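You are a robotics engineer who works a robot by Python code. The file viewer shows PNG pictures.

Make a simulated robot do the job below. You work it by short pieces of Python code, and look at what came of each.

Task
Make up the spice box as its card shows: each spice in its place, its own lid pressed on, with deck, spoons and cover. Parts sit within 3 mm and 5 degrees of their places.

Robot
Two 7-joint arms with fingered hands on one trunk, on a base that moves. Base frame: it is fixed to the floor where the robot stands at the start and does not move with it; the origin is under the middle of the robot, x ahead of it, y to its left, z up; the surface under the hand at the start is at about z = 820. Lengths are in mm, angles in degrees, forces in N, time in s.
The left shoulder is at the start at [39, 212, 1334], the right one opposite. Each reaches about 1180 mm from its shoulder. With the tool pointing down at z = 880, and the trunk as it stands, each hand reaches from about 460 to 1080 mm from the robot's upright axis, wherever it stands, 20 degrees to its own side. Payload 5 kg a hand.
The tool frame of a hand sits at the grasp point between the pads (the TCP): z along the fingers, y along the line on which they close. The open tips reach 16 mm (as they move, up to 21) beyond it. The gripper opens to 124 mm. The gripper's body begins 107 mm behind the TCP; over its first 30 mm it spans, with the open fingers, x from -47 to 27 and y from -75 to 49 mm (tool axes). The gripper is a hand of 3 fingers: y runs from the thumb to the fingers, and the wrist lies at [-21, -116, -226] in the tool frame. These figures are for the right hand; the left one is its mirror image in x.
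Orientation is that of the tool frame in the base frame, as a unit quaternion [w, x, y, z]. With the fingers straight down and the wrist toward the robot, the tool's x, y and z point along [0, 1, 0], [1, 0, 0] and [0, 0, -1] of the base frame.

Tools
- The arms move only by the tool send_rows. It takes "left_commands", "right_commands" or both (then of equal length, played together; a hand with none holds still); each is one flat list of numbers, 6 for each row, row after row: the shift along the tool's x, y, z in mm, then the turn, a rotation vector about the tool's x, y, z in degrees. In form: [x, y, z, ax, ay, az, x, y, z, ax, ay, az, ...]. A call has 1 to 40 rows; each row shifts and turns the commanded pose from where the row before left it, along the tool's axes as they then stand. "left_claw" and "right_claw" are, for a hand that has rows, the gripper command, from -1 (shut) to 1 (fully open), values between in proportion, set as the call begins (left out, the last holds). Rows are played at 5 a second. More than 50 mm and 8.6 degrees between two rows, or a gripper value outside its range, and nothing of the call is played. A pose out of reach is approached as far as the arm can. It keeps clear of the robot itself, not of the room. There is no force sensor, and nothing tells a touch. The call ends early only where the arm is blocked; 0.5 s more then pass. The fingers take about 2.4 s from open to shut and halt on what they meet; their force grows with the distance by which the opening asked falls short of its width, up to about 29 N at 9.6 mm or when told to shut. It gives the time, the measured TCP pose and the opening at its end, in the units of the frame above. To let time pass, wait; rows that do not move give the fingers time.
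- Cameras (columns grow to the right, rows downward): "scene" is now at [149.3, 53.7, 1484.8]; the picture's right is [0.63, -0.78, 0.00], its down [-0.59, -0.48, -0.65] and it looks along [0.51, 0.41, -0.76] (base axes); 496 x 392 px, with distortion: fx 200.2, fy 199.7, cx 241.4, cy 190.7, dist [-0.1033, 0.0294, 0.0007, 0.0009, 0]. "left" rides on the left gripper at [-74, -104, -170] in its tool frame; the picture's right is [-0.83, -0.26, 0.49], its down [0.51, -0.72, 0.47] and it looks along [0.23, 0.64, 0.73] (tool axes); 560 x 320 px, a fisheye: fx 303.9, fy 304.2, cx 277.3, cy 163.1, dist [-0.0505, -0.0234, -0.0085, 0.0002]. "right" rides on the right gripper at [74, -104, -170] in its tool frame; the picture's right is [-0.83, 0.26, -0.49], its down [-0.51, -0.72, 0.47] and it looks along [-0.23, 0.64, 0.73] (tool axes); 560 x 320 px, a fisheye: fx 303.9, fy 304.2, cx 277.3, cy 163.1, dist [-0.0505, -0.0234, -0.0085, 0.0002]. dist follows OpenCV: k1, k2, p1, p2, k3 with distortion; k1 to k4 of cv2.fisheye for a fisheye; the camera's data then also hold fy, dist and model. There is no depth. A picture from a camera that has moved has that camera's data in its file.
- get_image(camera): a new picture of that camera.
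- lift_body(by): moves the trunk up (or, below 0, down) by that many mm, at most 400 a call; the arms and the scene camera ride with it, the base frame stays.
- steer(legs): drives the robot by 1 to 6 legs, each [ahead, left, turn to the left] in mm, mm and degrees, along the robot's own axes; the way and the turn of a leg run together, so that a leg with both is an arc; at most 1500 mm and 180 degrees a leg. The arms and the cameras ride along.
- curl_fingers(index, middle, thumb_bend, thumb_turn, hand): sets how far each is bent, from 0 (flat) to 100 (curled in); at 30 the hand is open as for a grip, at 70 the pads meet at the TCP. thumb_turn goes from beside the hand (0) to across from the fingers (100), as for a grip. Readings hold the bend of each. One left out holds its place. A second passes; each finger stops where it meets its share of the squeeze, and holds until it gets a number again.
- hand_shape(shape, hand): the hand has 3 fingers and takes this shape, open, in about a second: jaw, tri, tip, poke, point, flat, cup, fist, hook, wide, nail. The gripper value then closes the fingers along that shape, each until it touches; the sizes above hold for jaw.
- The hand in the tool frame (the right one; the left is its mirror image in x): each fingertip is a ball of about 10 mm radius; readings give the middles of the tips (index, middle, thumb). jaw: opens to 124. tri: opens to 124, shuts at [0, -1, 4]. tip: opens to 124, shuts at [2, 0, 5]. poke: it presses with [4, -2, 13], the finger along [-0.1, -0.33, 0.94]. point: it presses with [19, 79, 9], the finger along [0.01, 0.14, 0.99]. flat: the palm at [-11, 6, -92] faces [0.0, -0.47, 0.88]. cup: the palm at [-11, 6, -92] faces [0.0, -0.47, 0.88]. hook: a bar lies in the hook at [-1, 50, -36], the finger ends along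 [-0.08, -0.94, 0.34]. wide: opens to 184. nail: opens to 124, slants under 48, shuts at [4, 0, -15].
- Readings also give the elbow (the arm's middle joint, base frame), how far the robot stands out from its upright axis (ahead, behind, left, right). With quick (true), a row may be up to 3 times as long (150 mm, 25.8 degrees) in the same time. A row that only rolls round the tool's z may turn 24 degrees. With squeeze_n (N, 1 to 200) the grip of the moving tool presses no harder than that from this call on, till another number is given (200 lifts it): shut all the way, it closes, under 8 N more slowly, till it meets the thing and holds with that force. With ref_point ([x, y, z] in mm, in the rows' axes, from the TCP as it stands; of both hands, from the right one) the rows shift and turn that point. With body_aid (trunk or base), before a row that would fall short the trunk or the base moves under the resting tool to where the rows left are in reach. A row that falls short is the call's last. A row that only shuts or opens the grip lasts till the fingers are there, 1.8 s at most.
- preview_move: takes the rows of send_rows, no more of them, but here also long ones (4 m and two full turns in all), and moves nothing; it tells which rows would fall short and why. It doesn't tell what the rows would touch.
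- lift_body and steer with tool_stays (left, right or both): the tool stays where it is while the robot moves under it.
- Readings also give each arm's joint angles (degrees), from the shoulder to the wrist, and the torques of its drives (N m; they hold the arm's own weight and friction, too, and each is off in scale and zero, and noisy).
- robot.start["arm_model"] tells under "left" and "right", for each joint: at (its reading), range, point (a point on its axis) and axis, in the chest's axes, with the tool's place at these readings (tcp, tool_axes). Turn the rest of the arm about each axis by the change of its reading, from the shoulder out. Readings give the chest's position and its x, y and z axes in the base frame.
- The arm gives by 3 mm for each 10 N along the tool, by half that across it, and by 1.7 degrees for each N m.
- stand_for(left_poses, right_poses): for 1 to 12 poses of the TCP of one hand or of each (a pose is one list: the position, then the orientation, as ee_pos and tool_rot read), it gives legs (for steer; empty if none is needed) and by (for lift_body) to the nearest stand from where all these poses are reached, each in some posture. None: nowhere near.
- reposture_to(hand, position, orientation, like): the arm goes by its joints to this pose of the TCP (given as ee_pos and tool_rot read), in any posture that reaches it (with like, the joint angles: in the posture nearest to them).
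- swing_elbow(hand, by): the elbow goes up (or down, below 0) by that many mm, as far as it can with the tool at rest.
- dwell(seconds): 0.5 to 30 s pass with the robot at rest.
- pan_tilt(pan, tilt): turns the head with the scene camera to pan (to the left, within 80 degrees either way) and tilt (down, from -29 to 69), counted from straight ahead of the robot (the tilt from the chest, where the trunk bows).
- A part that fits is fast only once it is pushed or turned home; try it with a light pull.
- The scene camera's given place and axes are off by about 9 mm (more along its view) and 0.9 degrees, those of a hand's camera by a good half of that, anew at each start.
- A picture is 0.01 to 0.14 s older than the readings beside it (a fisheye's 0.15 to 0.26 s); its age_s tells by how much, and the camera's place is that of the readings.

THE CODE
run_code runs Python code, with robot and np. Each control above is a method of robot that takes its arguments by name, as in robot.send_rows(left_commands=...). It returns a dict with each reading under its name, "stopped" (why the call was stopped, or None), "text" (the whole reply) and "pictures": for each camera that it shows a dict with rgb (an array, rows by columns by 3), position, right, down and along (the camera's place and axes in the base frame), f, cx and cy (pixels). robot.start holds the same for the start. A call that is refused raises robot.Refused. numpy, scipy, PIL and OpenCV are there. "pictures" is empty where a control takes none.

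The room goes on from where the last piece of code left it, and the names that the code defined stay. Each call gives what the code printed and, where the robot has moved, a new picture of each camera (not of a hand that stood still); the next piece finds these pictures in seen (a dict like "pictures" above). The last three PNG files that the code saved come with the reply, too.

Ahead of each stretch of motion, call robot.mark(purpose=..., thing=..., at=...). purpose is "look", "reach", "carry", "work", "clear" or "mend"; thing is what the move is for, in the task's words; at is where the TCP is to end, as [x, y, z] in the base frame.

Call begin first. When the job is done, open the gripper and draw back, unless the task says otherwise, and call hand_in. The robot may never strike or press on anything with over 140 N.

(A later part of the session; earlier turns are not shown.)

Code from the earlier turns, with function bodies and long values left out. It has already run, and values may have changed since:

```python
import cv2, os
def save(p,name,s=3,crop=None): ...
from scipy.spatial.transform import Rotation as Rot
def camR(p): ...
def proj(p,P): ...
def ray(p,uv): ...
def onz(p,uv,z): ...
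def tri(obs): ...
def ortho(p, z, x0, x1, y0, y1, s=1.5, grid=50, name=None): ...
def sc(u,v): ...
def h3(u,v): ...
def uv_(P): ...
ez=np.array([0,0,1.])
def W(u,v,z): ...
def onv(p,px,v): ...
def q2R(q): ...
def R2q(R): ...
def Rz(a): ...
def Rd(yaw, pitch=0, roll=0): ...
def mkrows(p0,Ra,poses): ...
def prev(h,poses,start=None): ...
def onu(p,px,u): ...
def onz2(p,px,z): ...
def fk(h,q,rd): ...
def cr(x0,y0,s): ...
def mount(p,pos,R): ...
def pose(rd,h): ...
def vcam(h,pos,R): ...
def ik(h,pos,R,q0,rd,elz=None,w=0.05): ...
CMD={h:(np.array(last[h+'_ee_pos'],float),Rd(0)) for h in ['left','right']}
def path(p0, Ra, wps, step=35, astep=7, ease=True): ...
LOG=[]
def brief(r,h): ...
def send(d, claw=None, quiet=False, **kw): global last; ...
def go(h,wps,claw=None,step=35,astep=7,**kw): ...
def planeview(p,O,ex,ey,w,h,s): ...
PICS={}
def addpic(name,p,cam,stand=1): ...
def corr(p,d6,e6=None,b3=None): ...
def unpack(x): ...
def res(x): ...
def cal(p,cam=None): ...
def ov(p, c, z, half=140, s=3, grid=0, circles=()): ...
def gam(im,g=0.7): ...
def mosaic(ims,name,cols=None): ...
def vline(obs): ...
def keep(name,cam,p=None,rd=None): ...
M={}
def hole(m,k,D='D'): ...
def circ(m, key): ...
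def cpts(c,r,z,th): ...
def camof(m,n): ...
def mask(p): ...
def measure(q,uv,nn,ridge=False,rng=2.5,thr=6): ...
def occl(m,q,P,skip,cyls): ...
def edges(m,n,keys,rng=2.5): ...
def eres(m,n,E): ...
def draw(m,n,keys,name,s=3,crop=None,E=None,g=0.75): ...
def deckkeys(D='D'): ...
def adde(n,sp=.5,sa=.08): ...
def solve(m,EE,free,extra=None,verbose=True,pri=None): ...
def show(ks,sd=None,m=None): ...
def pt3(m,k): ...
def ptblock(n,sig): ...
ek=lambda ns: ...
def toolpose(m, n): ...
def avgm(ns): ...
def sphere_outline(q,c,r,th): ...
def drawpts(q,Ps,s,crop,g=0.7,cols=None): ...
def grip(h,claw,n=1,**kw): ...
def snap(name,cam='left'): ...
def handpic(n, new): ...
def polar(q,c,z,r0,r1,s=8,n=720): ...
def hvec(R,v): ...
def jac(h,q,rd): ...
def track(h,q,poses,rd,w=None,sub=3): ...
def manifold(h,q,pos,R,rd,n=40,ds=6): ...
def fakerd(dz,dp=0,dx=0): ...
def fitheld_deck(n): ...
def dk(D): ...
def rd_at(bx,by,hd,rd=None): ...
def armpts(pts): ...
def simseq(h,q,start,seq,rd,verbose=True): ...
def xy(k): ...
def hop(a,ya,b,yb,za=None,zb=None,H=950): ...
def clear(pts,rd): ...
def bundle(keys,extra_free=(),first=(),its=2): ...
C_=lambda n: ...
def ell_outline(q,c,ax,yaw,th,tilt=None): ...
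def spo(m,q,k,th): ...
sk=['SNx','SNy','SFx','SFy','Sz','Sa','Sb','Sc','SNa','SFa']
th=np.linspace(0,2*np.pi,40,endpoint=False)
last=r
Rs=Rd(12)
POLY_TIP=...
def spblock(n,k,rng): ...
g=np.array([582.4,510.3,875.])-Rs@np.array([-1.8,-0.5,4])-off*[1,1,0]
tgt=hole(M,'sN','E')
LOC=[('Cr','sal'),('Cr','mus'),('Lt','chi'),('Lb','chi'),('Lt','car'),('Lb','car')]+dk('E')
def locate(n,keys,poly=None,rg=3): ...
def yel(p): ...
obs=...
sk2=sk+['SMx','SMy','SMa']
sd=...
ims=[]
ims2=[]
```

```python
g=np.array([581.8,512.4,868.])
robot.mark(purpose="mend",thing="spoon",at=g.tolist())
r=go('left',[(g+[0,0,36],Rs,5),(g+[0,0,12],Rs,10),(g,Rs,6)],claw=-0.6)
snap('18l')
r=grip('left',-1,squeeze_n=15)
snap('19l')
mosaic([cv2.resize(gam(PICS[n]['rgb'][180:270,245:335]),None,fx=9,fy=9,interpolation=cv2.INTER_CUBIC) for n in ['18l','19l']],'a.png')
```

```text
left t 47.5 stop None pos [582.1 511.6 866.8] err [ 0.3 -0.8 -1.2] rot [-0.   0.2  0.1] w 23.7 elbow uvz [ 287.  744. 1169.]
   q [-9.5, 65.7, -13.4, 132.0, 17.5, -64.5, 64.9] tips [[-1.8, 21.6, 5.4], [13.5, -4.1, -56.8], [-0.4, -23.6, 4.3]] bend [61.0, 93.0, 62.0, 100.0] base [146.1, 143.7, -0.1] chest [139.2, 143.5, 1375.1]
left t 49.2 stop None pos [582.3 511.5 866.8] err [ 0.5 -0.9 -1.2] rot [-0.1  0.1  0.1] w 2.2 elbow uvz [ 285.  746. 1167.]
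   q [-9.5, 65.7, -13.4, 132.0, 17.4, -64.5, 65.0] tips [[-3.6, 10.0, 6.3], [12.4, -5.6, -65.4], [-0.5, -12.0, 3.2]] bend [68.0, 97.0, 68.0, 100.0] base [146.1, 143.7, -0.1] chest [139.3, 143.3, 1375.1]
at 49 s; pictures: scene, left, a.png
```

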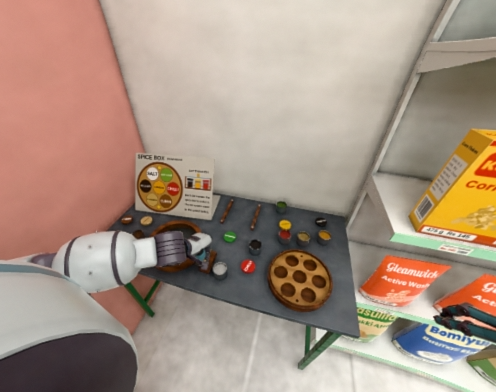

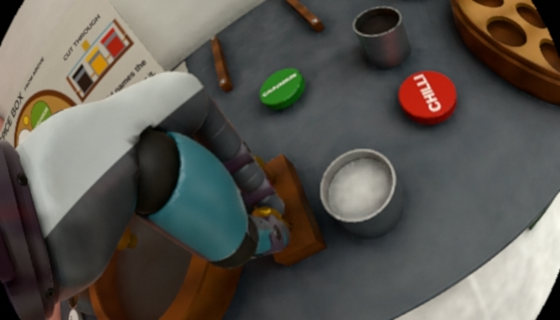

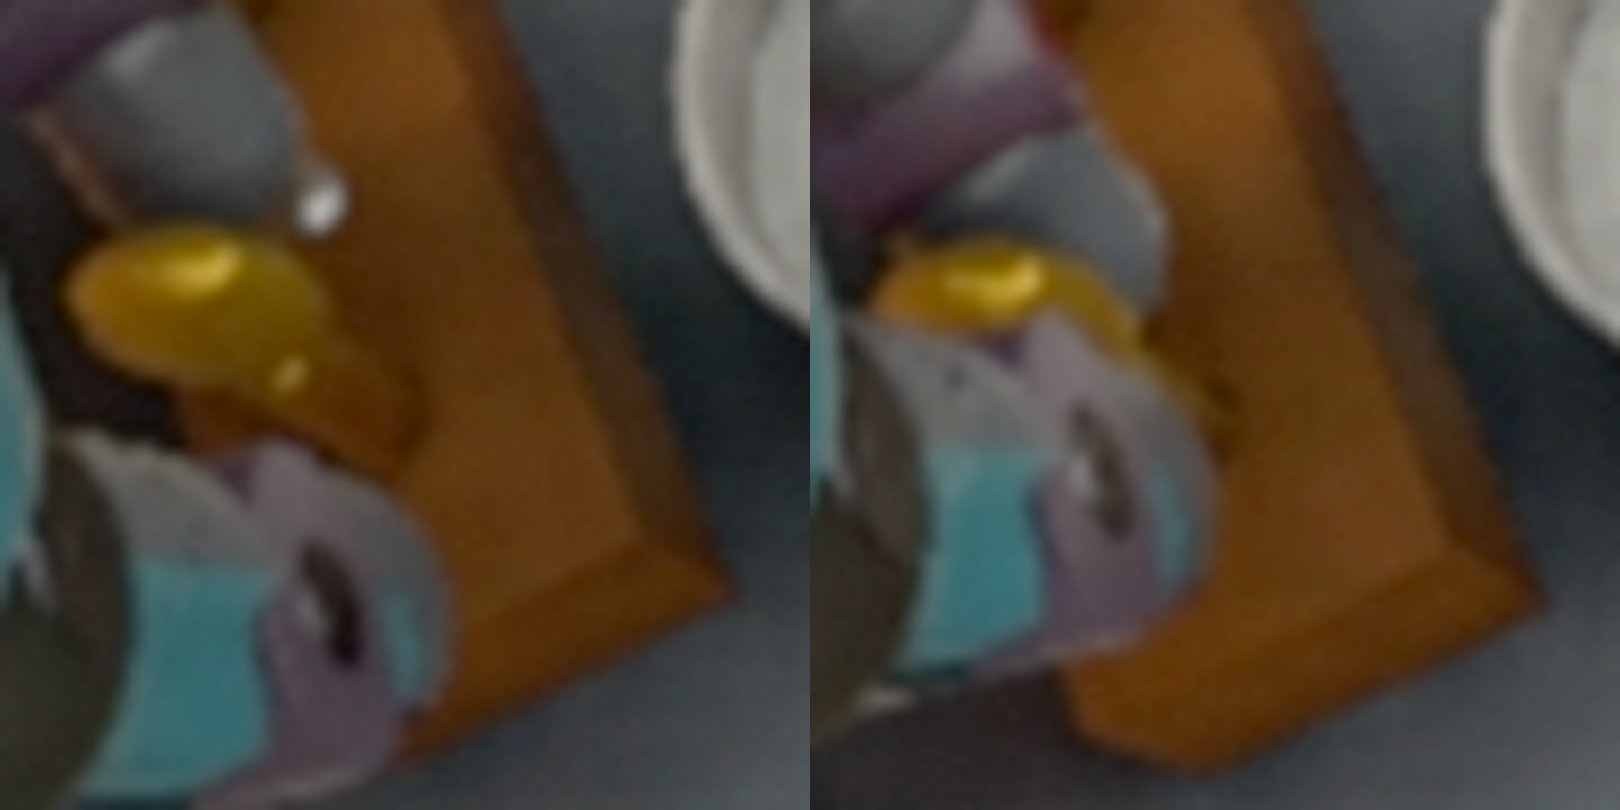

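```python
robot.mark(purpose="carry",thing="spoon",at=[float(tgt[0]),float(tgt[1]),876])
r=go('left',[(g+[0,0,24],Rs,6),(g+[0,0,40],Rs,8)])
snap('20l');snap('20s','scene')
mosaic([cv2.resize(gam(PICS[n]['rgb'][180:270,245:335]),None,fx=9,fy=9,interpolation=cv2.INTER_CUBIC) for n in ['19l','20l']],'a.png')
save(gam(PICS['20s']['rgb']),'b.png',14,(175,225,245,290))
```

```text
left t 50.9 stop None pos [581.1 513.1 906.8] err [-0.7  0.7 -1.2] rot [-0.   0.2  0.1] w 1.2 elbow uvz [ 296.  757. 1196.]
   q [-9.9, 69.6, -9.8, 135.7, 21.4, -66.7, 66.5] tips [[-3.1, 8.7, 6.2], [12.9, -4.3, -71.0], [1.3, -12.0, 3.0]] bend [68.0, 100.0, 68.0, 100.0] base [146.1, 143.7, -0.1] chest [141.5, 143.7, 1373.6]
at 51 s; pictures: scene, left, a.png, b.png
```

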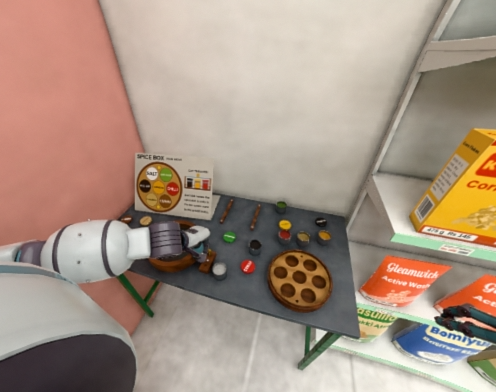

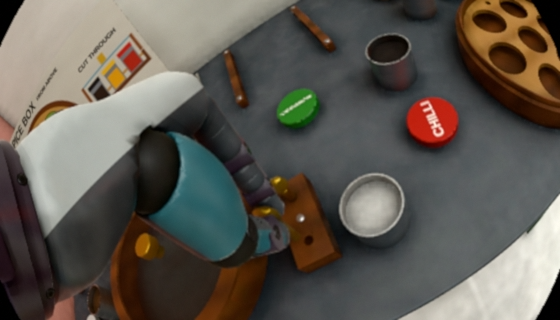

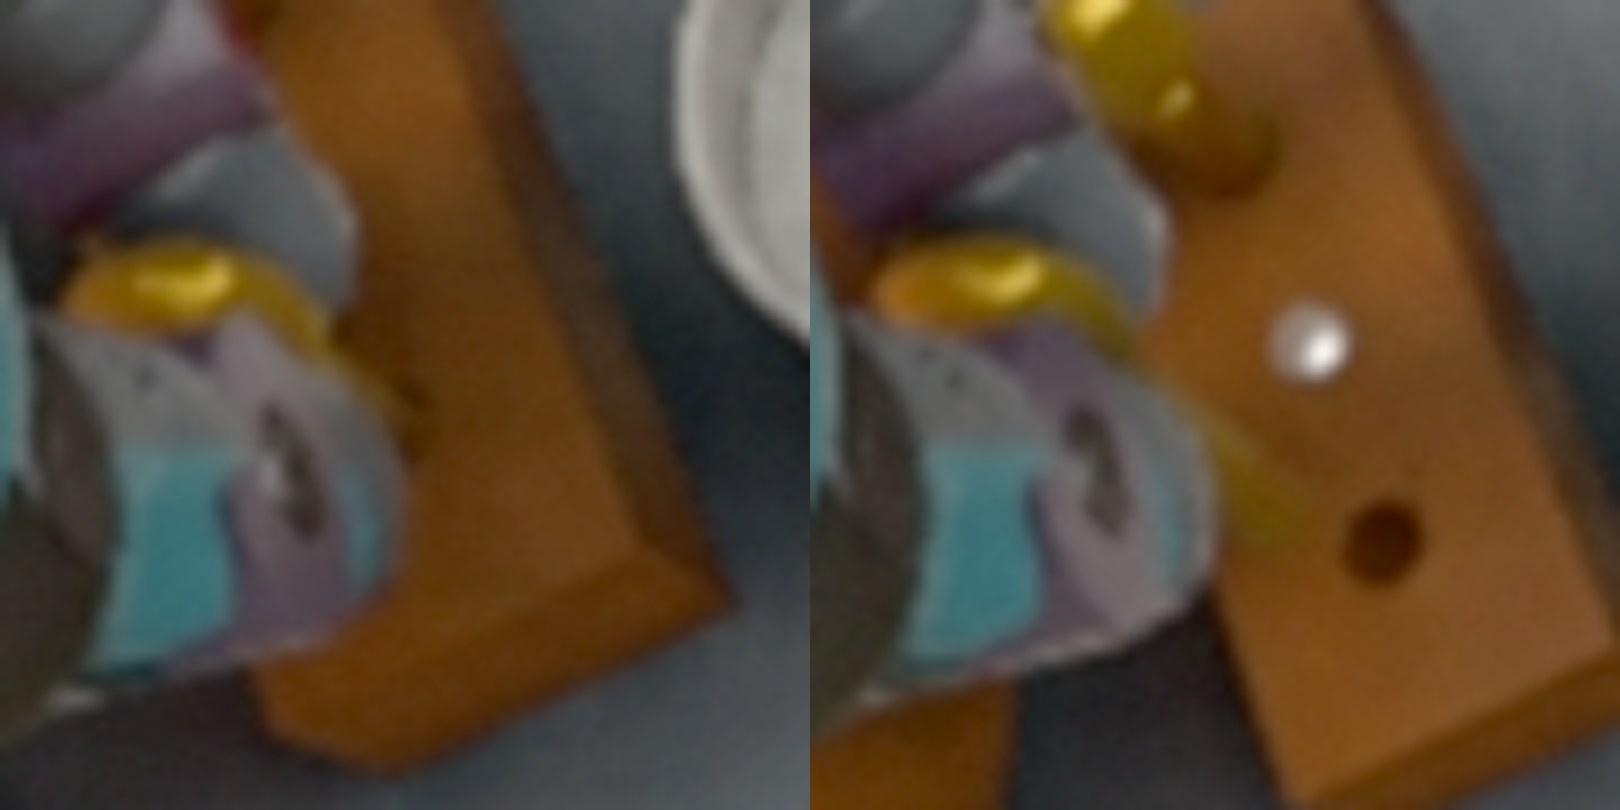

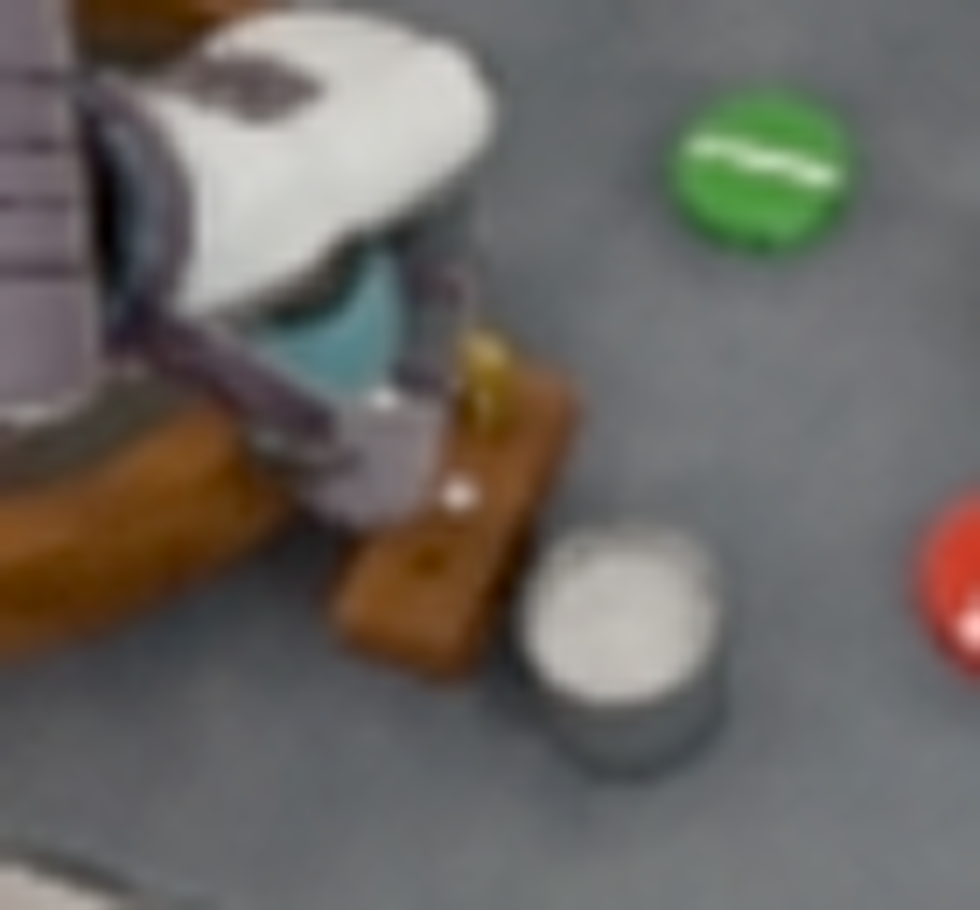

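```python
for n in ['18l','19l','20l']: print(n,locate(n,LOC,POLY_TIP)[0])
q=C_('20l'); c9=cr(245,180,9)
hb=np.array(c9(1383-810,543)); print('block hole at z844/846',onz(q,hb,844),onz(q,hb,846))
def chroma(p):
    im=p['rgb'].astype(np.float32); y=(im[...,1]/(im[...,0]+1)); return np.repeat(np.clip((y-.5)*600,0,255)[...,None],3,-1).astype(np.uint8)
t,R=toolpose(M,'20l')
ims=[]
for L in (36,40,44):
    tip=t+R@np.array([-1.6,-0.5,L]); Ps=[cpts(tip[:2],3.5,tip[2]+dz,th[::2]) for dz in (0,)]+[cpts(onz(q,hb,845)[:2],4,845,th[::2])]
    qq=dict(q); qq['rgb']=chroma(q); ims+=[drawpts(q,Ps,14,(278,218,318,250),.7),drawpts(qq,Ps,14,(278,218,318,250),1)]
mosaic(ims,'a.png',2)
def plan(h,wps,step=35):
    qq,w=simseq(h,np.array(last[h+'_joint angles']),CMD[h],[(str(i),[w_[:2]]) for i,w_ in enumerate(wps)],last); print(prev(h,[w_[:2] for w_ in wps])['text'].split('\n')[0])
Rb=Rd(4)
wps=[(g+[0,-8,66],Rs),(np.r_[tgt+[0,25],935],Rb),(np.r_[tgt+[0,1.6],907],Rb)]
plan('left',wps)
```

```text
{'18l': (260, 0.18)}
18l [582.  512.4 867.5]
{'19l': (266, 0.18)}
19l [582.7 512.1 868. ]
{'20l': (277, 0.18)}
20l [581.8 512.6 907.2]
block hole at z844/846 [583.4 510.4 844. ] [582.6 509.6 846. ]
0      [ -9.  71.  -9. 138.  24. -69.  67.] [ 306.  760. 1206.] {'lsh': 72, 'rsh': 571, 'wall': 101, 'tab': 210, 'body': 243, 'jl': 5} j 4
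1      [  28.   28.  -49.  134.    2. -104.   58.] [428. 476. 964.] {'lsh': 66, 'rsh': 316, 'wall': 141, 'tab': 84, 'body': 82, 'jl': 3} j 4
2      [  27.   26.  -51.  131.   -2. -101.   59.] [420. 461. 955.] {'lsh': 154, 'rsh': 302, 'wall': 399, 'tab': 87, 'body': 70, 'jl': 13} j 4
every row is in reach
at 51 s; pictures: scene, a.png
```

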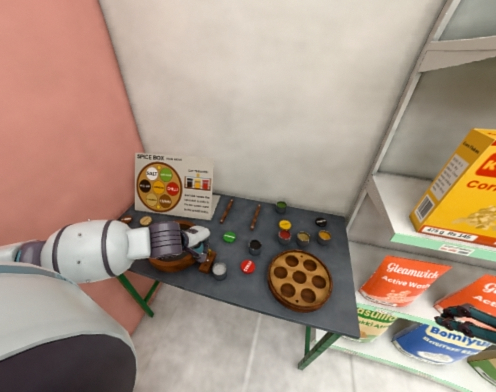

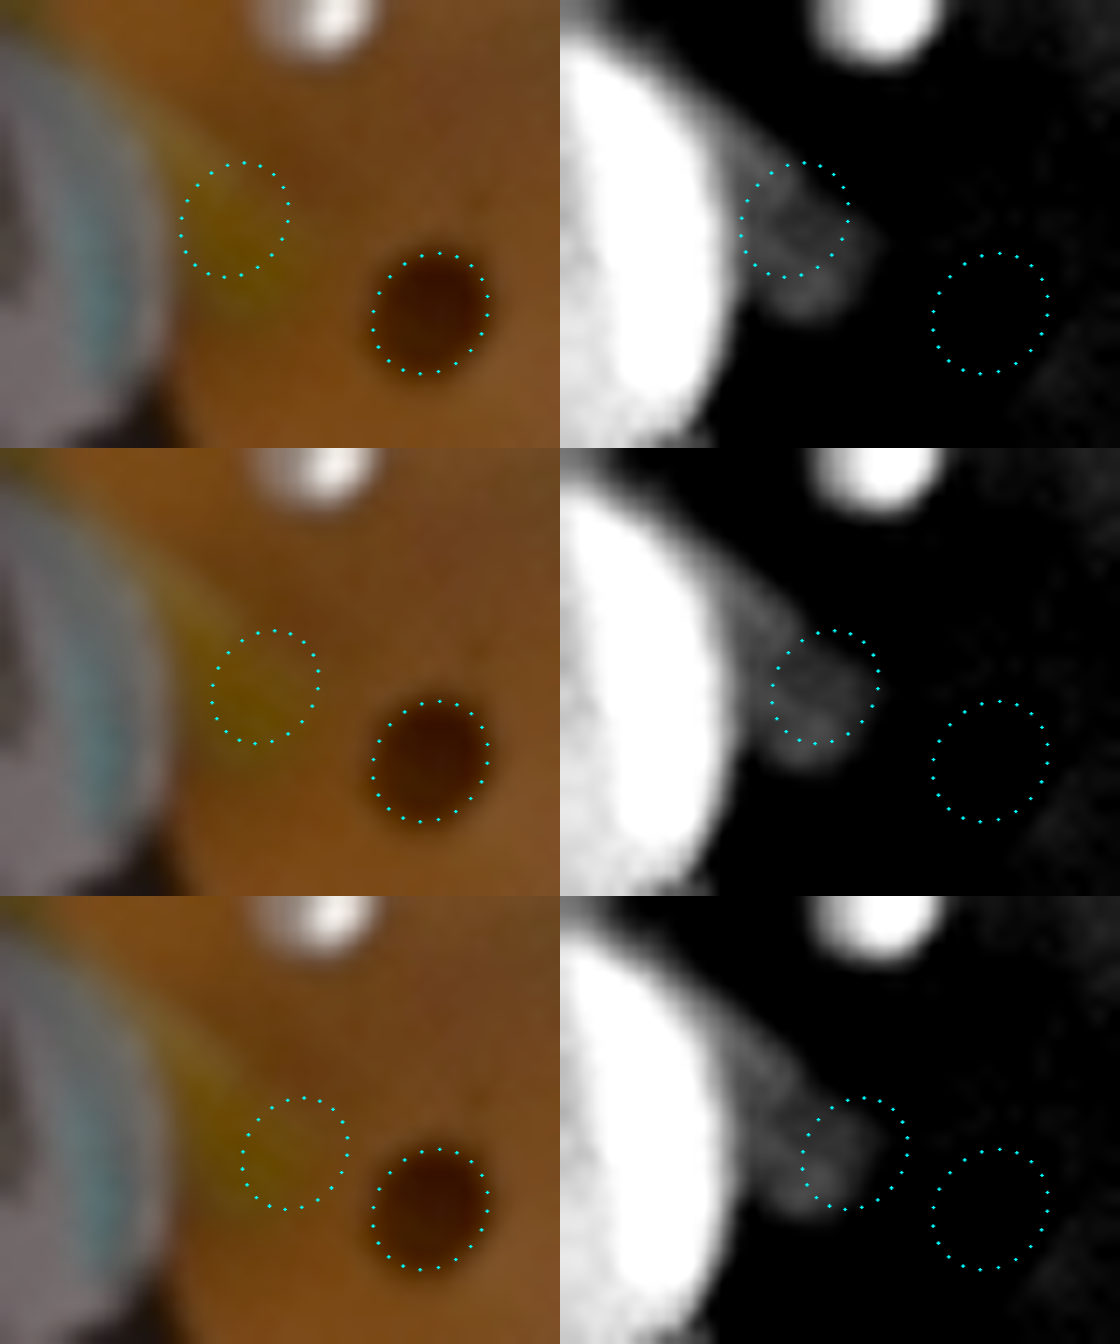

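```python
tipT=np.array([-1.6,-2.0,39.5])
pp=np.r_[tgt,850.4+14]-Rb@tipT
r=go('left',[(g+[0,-8,66],Rs,26),(pp+[0,25,28],Rb,35),(pp,Rb,14)])
snap('21l');snap('21s','scene');snap('21r','right')
save(gam(PICS['21l']['rgb']),'a.png',12,(255,190,345,280))
save(gam(PICS['21r']['rgb']),'b.png',12,(100,20,190,110))
```

```text
left t 54.5 stop None pos [613.1 158.4 903.3] err [-0.1  0.1 -0.6] rot [ 0.2 -0.2  0.3] w 1.2 elbow uvz [411. 455. 950.]
   q [25.9, 24.9, -50.5, 130.2, -2.6, -100.7, 57.7] tips [[-3.0, 7.8, 5.1], [12.7, -2.9, -70.7], [0.3, -12.9, 2.8]] bend [69.0, 100.0, 69.0, 100.0] base [146.1, 143.6, -0.1] chest [141.1, 143.7, 1374.0]
at 54 s; pictures: scene, left, a.png, b.png
```

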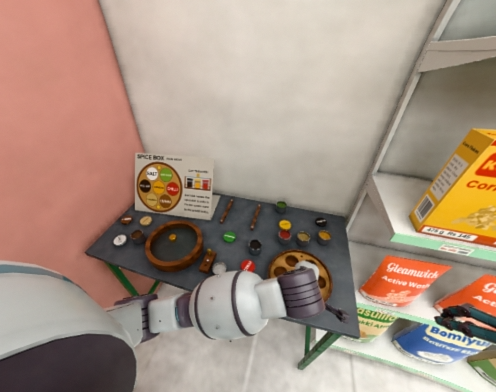

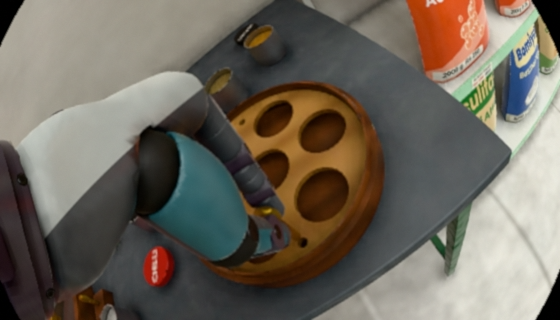

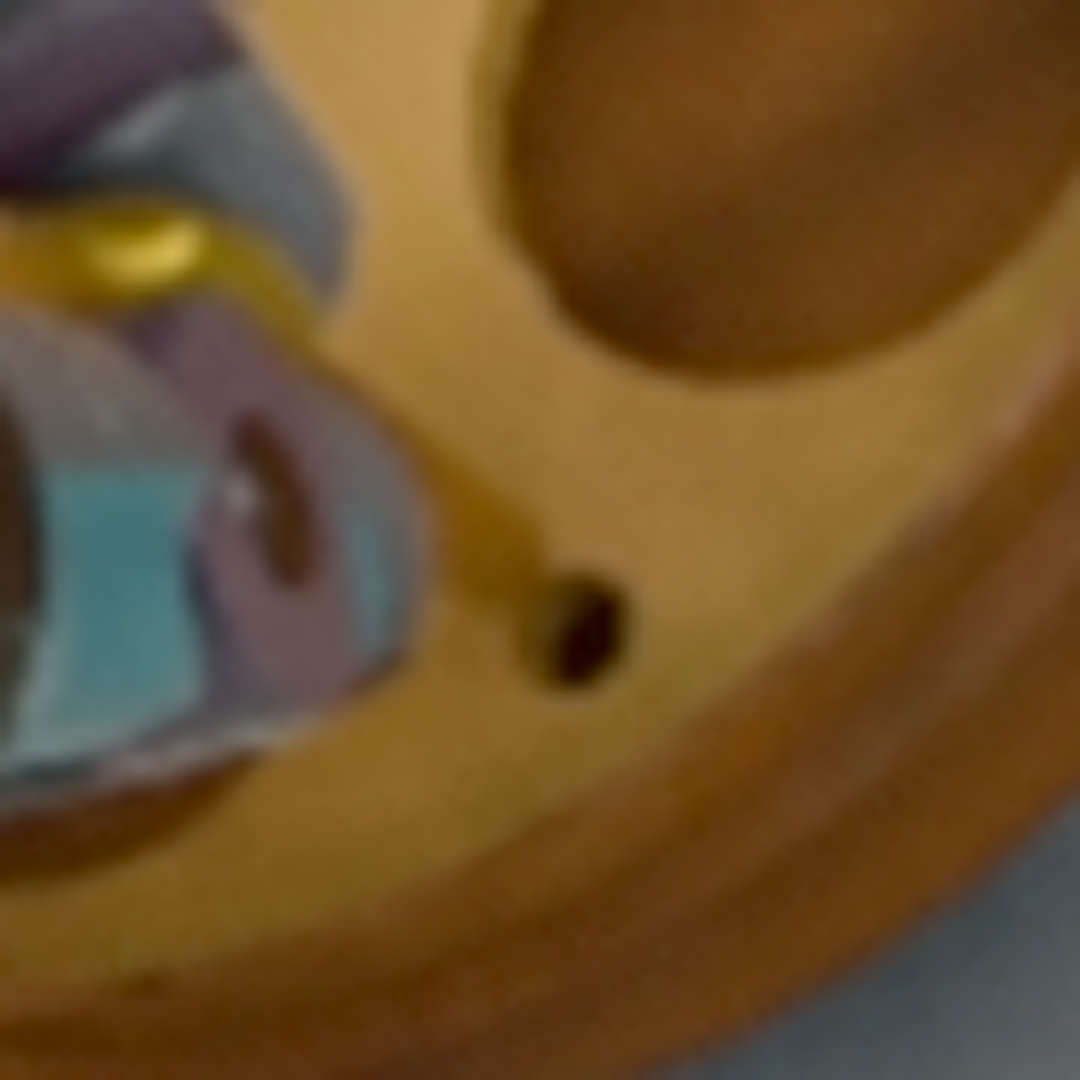

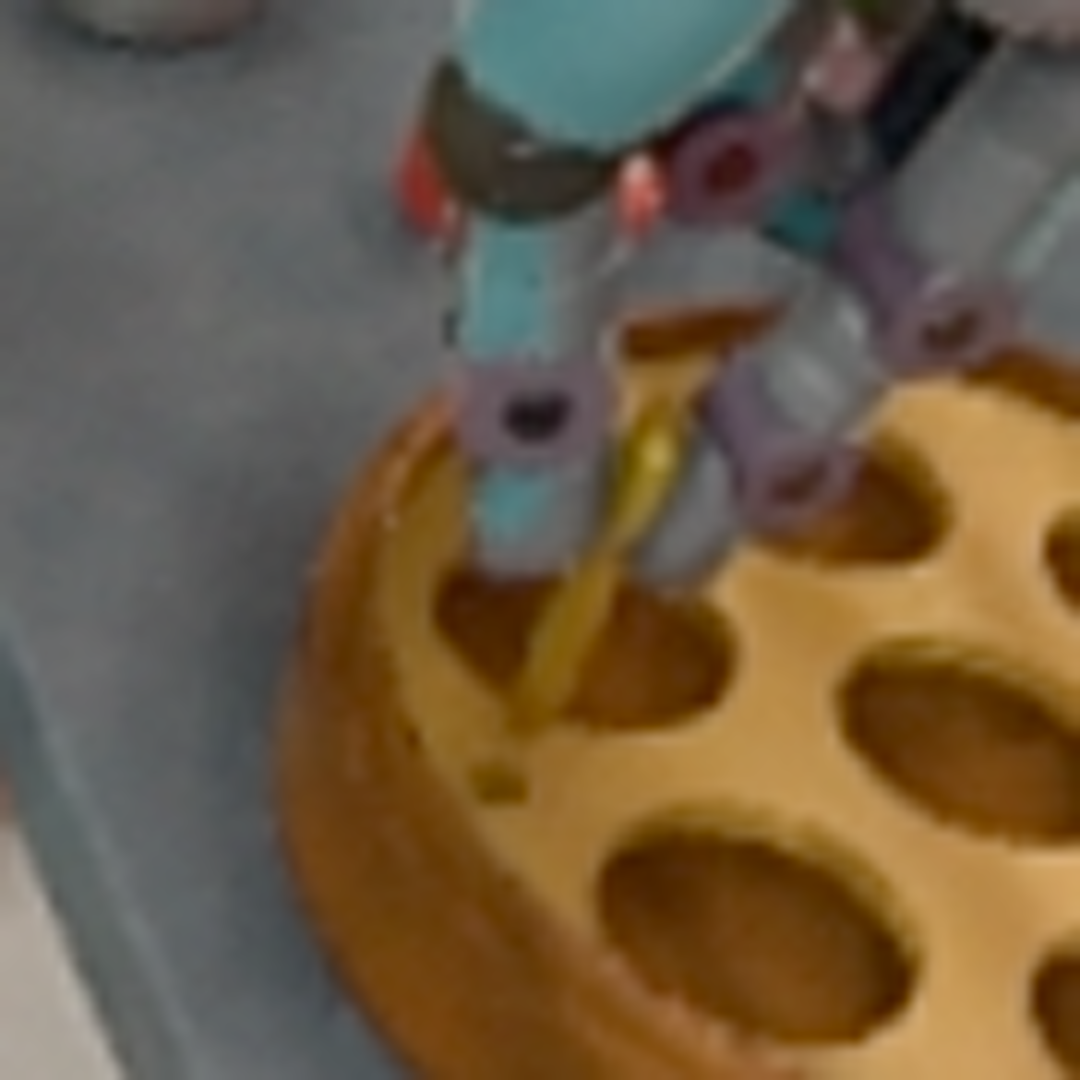

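```python
PICS['21r']['occ']=[[(130,20),(200,20),(190,58),(163,72),(148,84),(135,70)]]
locate('21r',dk('E')+[('Cr','tur'),('Cr','sal')])
t,R=locate('21l',dk('E')+[('Cr','tur')],POLY_TIP); print(t,t-CMD['left'][0])
ql,qr=C_('21l'),C_('21r'); cl=cr(255,190,12); crr=cr(100,20,12)
print('hole',onz(ql,cl(574,629),M['Ez']),onz(qr,crr(500,780),M['Ez']),hole(M,'sN','E'))
def rodpts(q,tip,top,r=3.9):
    ax=(top-tip)/np.linalg.norm(top-tip); v=np.cross(ax,tip-q['position']); v/=np.linalg.norm(v); w=np.cross(ax,v)
    s_=np.linspace(0,1,10)[:,None]
    return [tip+s_*(top-tip)+r*v,tip+s_*(top-tip)-r*v,tip+r*(np.cos(th[::2])[:,None]*v+np.sin(th[::2])[:,None]*w)]
tip=t+R@tipT; top=t+R@np.array([-1.6,-1.5,0]); print('tip',tip)
def blue(p):
    q=dict(p); im=p['rgb'].astype(np.float32); y=im[...,2]/(im[...,1]+1); q['rgb']=np.repeat(np.clip(y*500,0,255)[...,None],3,-1).astype(np.uint8); return q
hp=[cpts(hole(M,'sN','E'),4.6,M['Ez'],th[::2])]
mosaic([drawpts(q,rodpts(q,tip,top)+hp,18,c,g_) for q,c,g_ in [(ql,(278,216,318,254),.8),(qr,(128,54,168,92),.8),(blue(ql),(278,216,318,254),1),(blue(qr),(128,54,168,92),1)]],'a.png',2)
```

```text
{'21r': (136, 0.3)}
{'21l': (185, 0.24)}
[614.5 156.8 903.2] [ 1.3 -1.5 -0.7]
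hole [611.6 156.5 850.5] [612.  157.5 850.5] [611.3 156.5]
tip [612.7 155.1 863.6]
at 54 s; pictures: a.png
```

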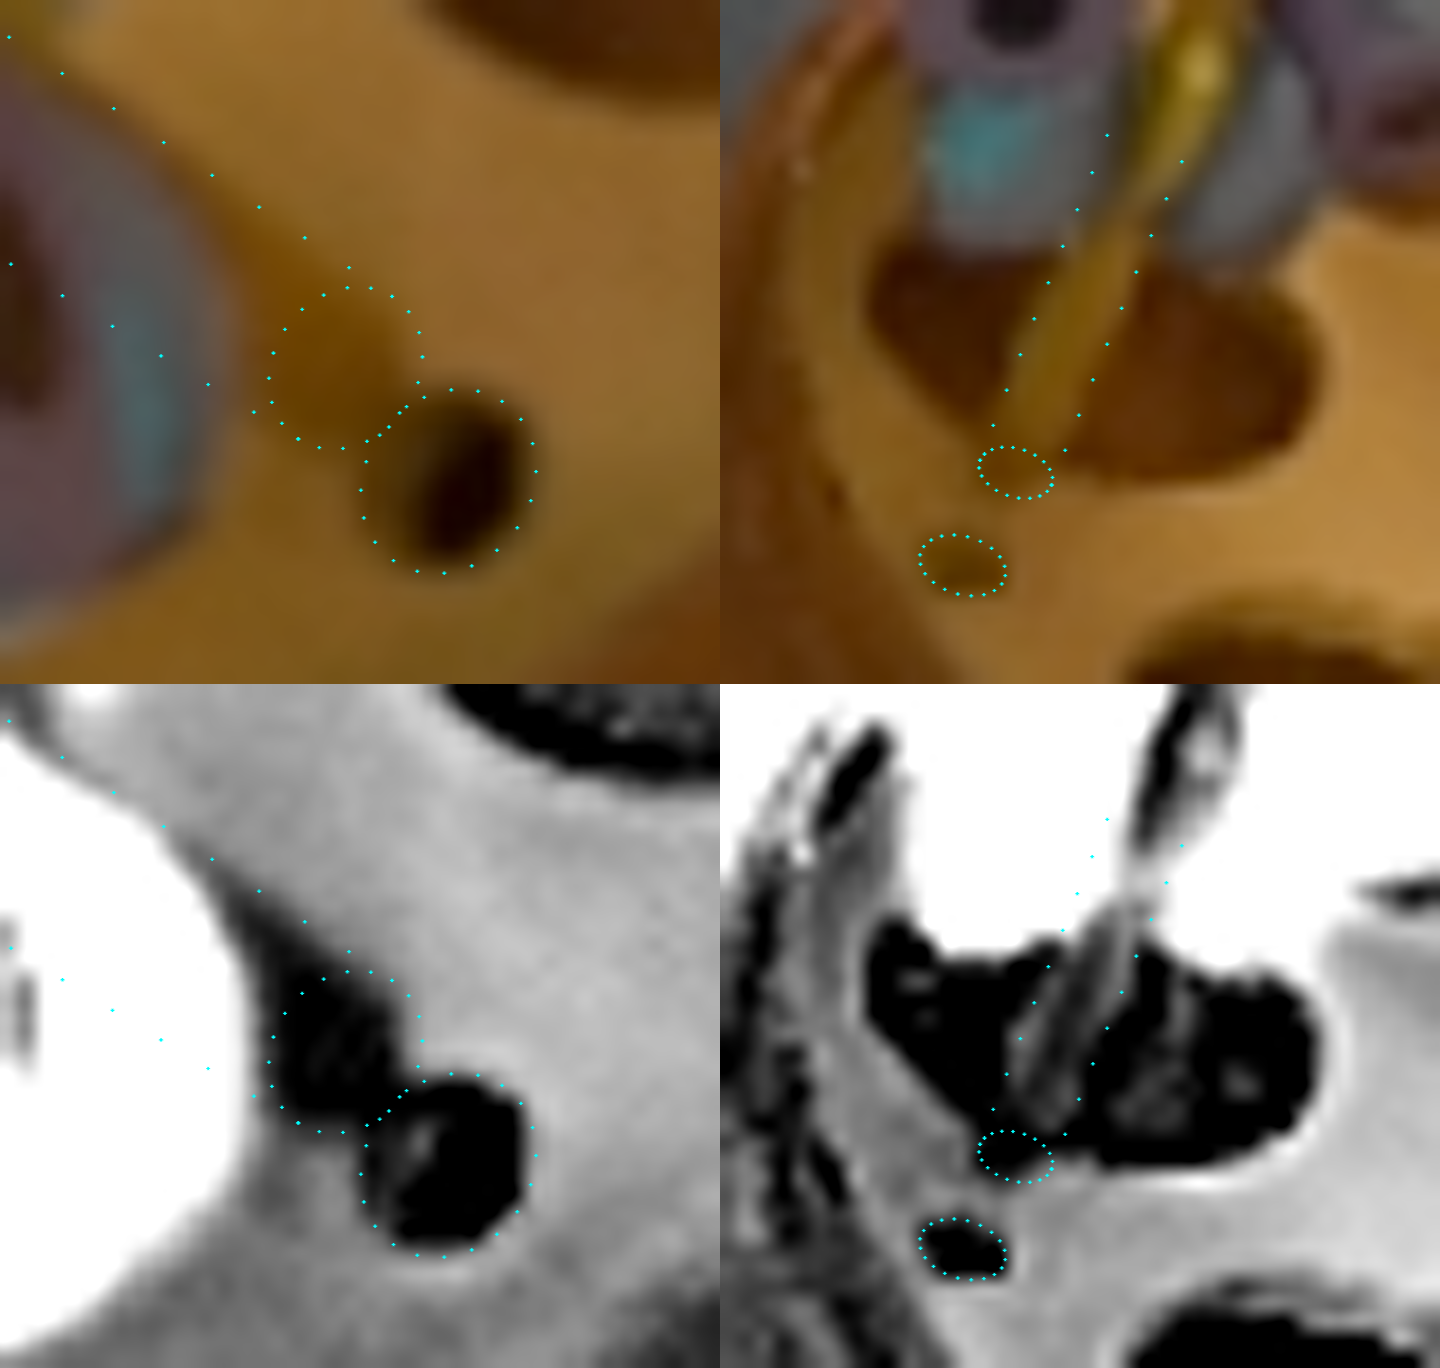

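```python
e18=cr(278,216,18); e18r=cr(128,54,18)
tipX,e=tri([(ql,e18(333,372)),(qr,e18r(288,470))]); print('tip',tipX,e)
headX,e=tri([(ql,(266.0,215.0)),(qr,crr(645,475))]); print('head',headX,e,'len',np.linalg.norm(headX-tipX),'lean',np.degrees((headX-tipX)[:2]/(headX-tipX)[2]))
print('tool',R.T@(tipX-t),R.T@(headX-t))
# same from the left camera only, with the heights known from the pick-up
t18,R18=toolpose(M,'18l'); print('18l head',onz(C_('18l'),(266.5,213.4),874),'19l',onz(C_('19l'),(266.0,215.0),874))
for L in (38.5,39.5,40.5): print(L,onz(ql,e18(333,372),t[2]-L),onz(ql,(266.0,215.0),t[2]+6.2))
Ps=[ell_outline(qr,headX,[3.5,9,10.5],-12,th)]
mosaic([drawpts(qr,rodpts(qr,tipX,headX-(headX-tipX)*.28,3.7)+Ps+hp,18,(128,46,168,92),.8),drawpts(ql,rodpts(ql,tipX,headX-(headX-tipX)*.28,3.7)+[ell_outline(ql,headX,[3.5,9,10.5],-12,th)]+hp,12,(246,190,315,259),.8)],'a.png')
```

```text
tip [612.5 155.7 863.5] [array([0.1, 0.4]), array([ 0.2, -0. ])]
head [615.9 156.5 907.9] [array([0.1, 0.2]), array([ 0.1, -0. ])] len 44.61745059339459 lean [4.5 1. ]
tool [-0.9 -2.2 39.7] [-0.4  1.4 -4.8]
18l head [583.8 510.9 874. ] 19l [583.6 511.3 874. ]
38.5 [612.2 155.3 864.7] [615.2 155.9 909.4]
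39.5 [612.7 155.7 863.7] [615.2 155.9 909.4]
40.5 [613.2 156.1 862.7] [615.2 155.9 909.4]
at 54 s; pictures: a.png
```

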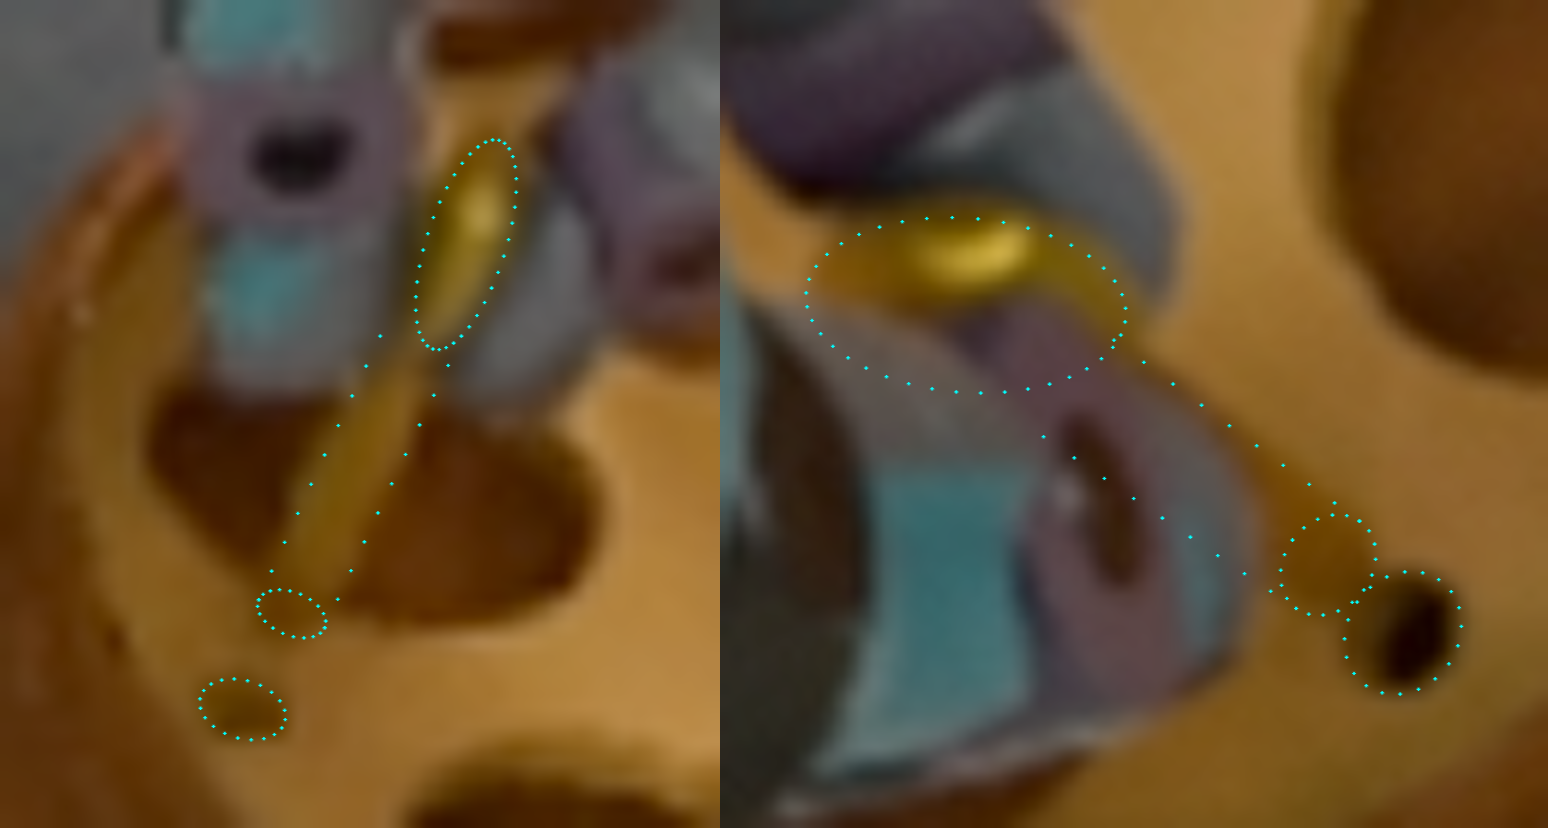

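```python
def upright(v):
    v=np.asarray(v,float)/np.linalg.norm(v); ax=np.cross(v,ez); s_=np.linalg.norm(ax)
    return Rot.from_rotvec(ax/s_*np.arcsin(s_)).as_matrix() if s_>1e-9 else np.eye(3)
Rr=upright([np.tan(np.radians(3.9)),np.tan(np.radians(.6)),1])
pc,Rc=CMD['left']; hN=np.array([611.5,156.5,850.5])
p1=hN+[0,0,2.5]+Rr@(pc-tipX); R1=Rr@Rc; print(p1)
r=go('left',[(p1+[0,0,3],R1,4),(p1,R1,3)],astep=2)
snap('22l');snap('22r','right')
PICS['22r']['occ']=PICS['21r']['occ']; locate('22r',dk('E')+[('Cr','tur'),('Cr','sal')])
t,R=locate('22l',dk('E')+[('Cr','tur')],POLY_TIP); print(t,t-CMD['left'][0])
tipT=np.array([-0.9,-2.2,39.7]); headT=np.array([-0.7,1.0,-5.5]); tip=t+R@tipT; top=t+R@headT; print('tip',tip,top)
ql,qr=C_('22l'),C_('22r')
mosaic([drawpts(q,rodpts(q,tip,top,3.7)[:2]+hp,18,c,g_) for q,c,g_ in [(ql,(278,216,318,254),.8),(qr,(126,56,166,94),.8)]]+[drawpts(q,[],18,c,g_) for q,c,g_ in [(blue(ql),(278,216,318,254),1),(qr,(126,56,166,94),.8)]],'a.png',2)
```

```text
[609.5 158.6 893.4]
left t 55.7 stop None pos [609.  158.2 893.3] err [-0.5 -0.4 -0.1] rot [-0.1  0.   0.2] w 1.2 elbow uvz [400. 471. 950.]
   q [24.2, 26.1, -52.7, 130.7, -7.9, -97.6, 59.1] tips [[-3.0, 7.8, 5.1], [12.7, -2.9, -70.7], [0.3, -12.9, 2.8]] bend [69.0, 100.0, 69.0, 100.0] base [146.1, 143.7, -0.1] chest [141.3, 143.6, 1374.0]
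{'22r': (139, 0.3)}
{'22l': (187, 0.26)}
[611.4 158.1 893.6] [ 1.9 -0.5  0.2]
tip [612.1 157.5 853.8] [612.  157.4 899.1]
at 56 s; pictures: scene, left, a.png
```

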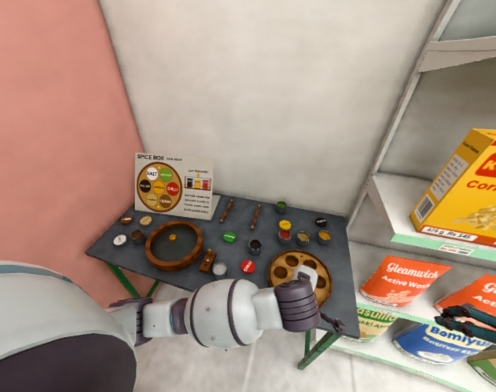

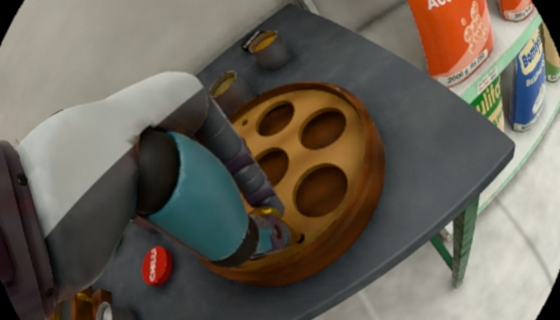

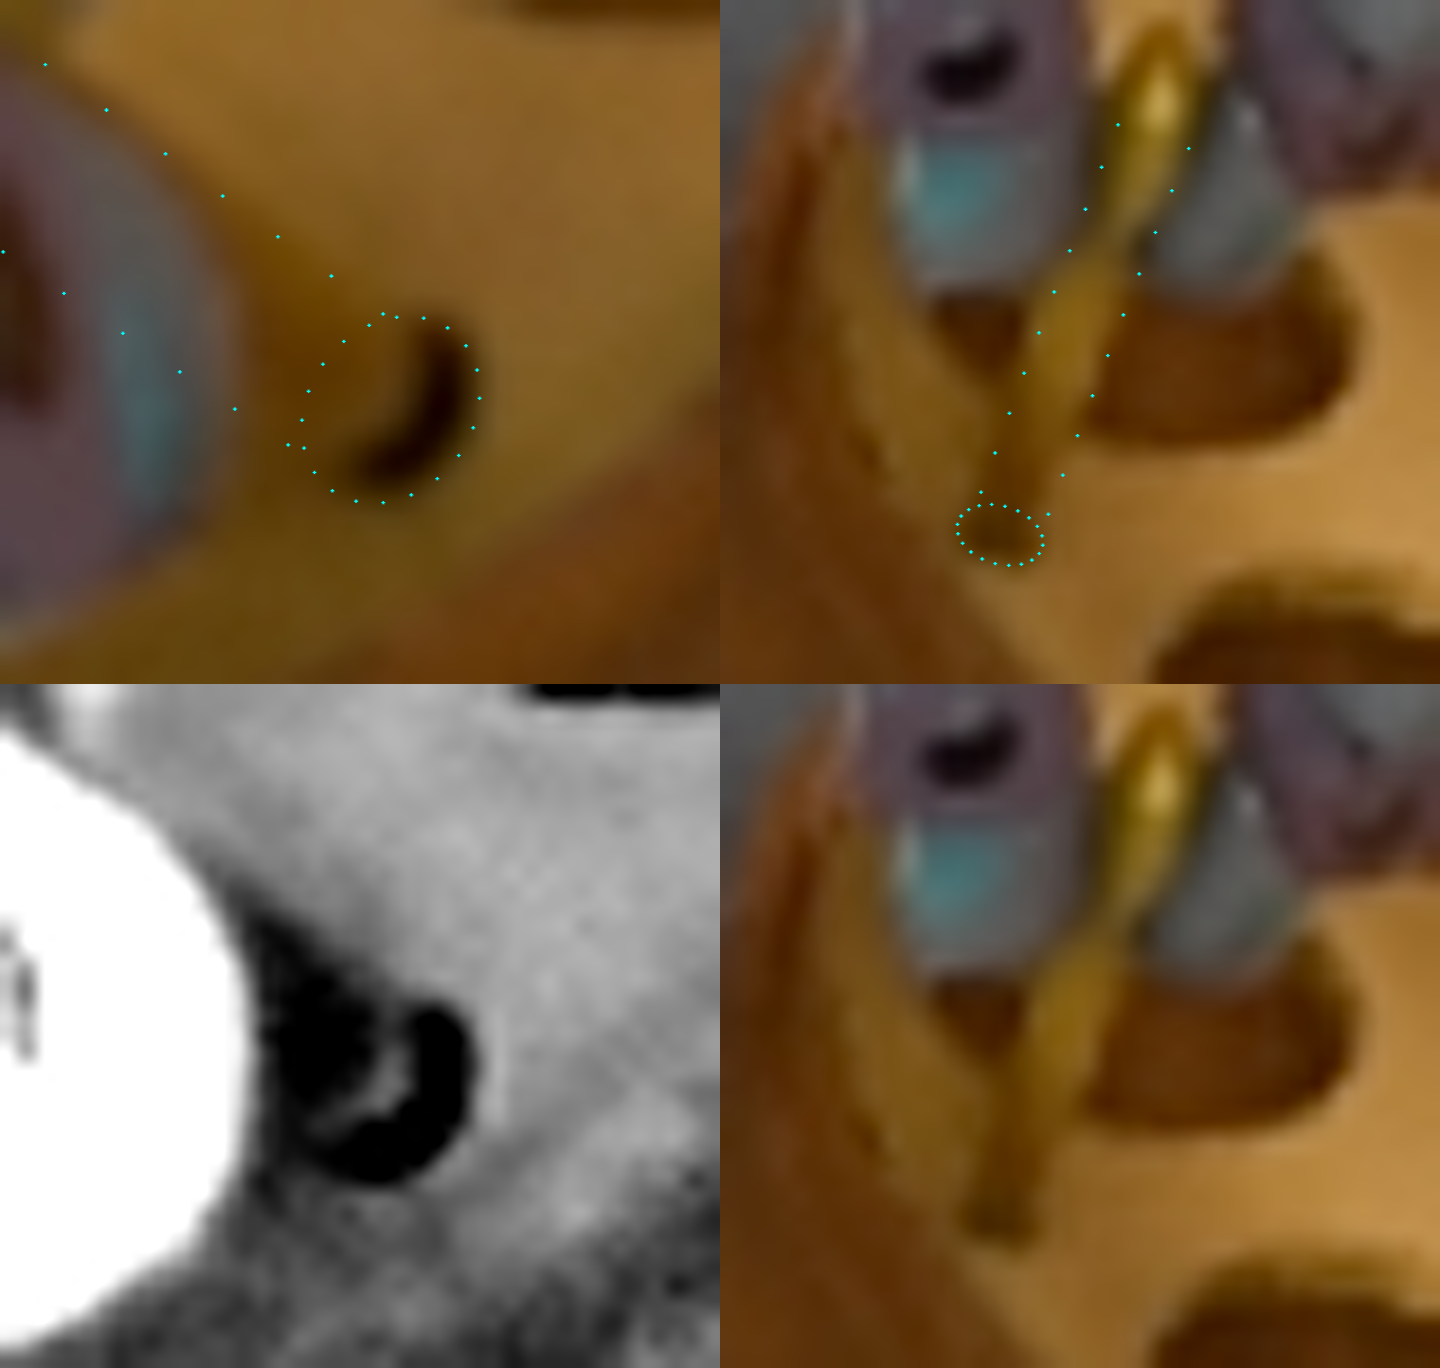

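```python
p2=p1+[-0.45,-0.7,0]
r=go('left',[(p2+[0,0,-1],R1,2),(p2+[0,0,-8],R1,2.4)])
snap('23l');snap('23r','right')
t,R=locate('23l',dk('E')+[('Cr','tur')],POLY_TIP); print(t,t-CMD['left'][0], t+R@tipT)
mosaic([drawpts(PICS['23l'],[],12,(252,196,316,256),.8),drawpts(PICS['23r'],[],12,(116,46,180,106),.8)],'a.png')
```

```text
left t 56.7 stop None pos [609.7 157.6 885.2] err [ 0.7 -0.3 -0.2] rot [-0.1  0.   0.2] w 1.2 elbow uvz [397. 472. 948.]
   q [23.7, 26.2, -52.9, 130.0, -8.3, -96.5, 59.4] tips [[-3.0, 7.8, 5.1], [12.7, -2.9, -70.7], [0.3, -12.9, 2.8]] bend [69.0, 100.0, 69.0, 100.0] base [146.1, 143.6, -0.1] chest [141.1, 143.7, 1373.9]
{'23l': (120, 0.3)}
[610.  157.1 883.6] [ 1.  -0.8 -1.8] [610.6 156.4 843.9]
at 57 s; pictures: scene, left, a.png
```

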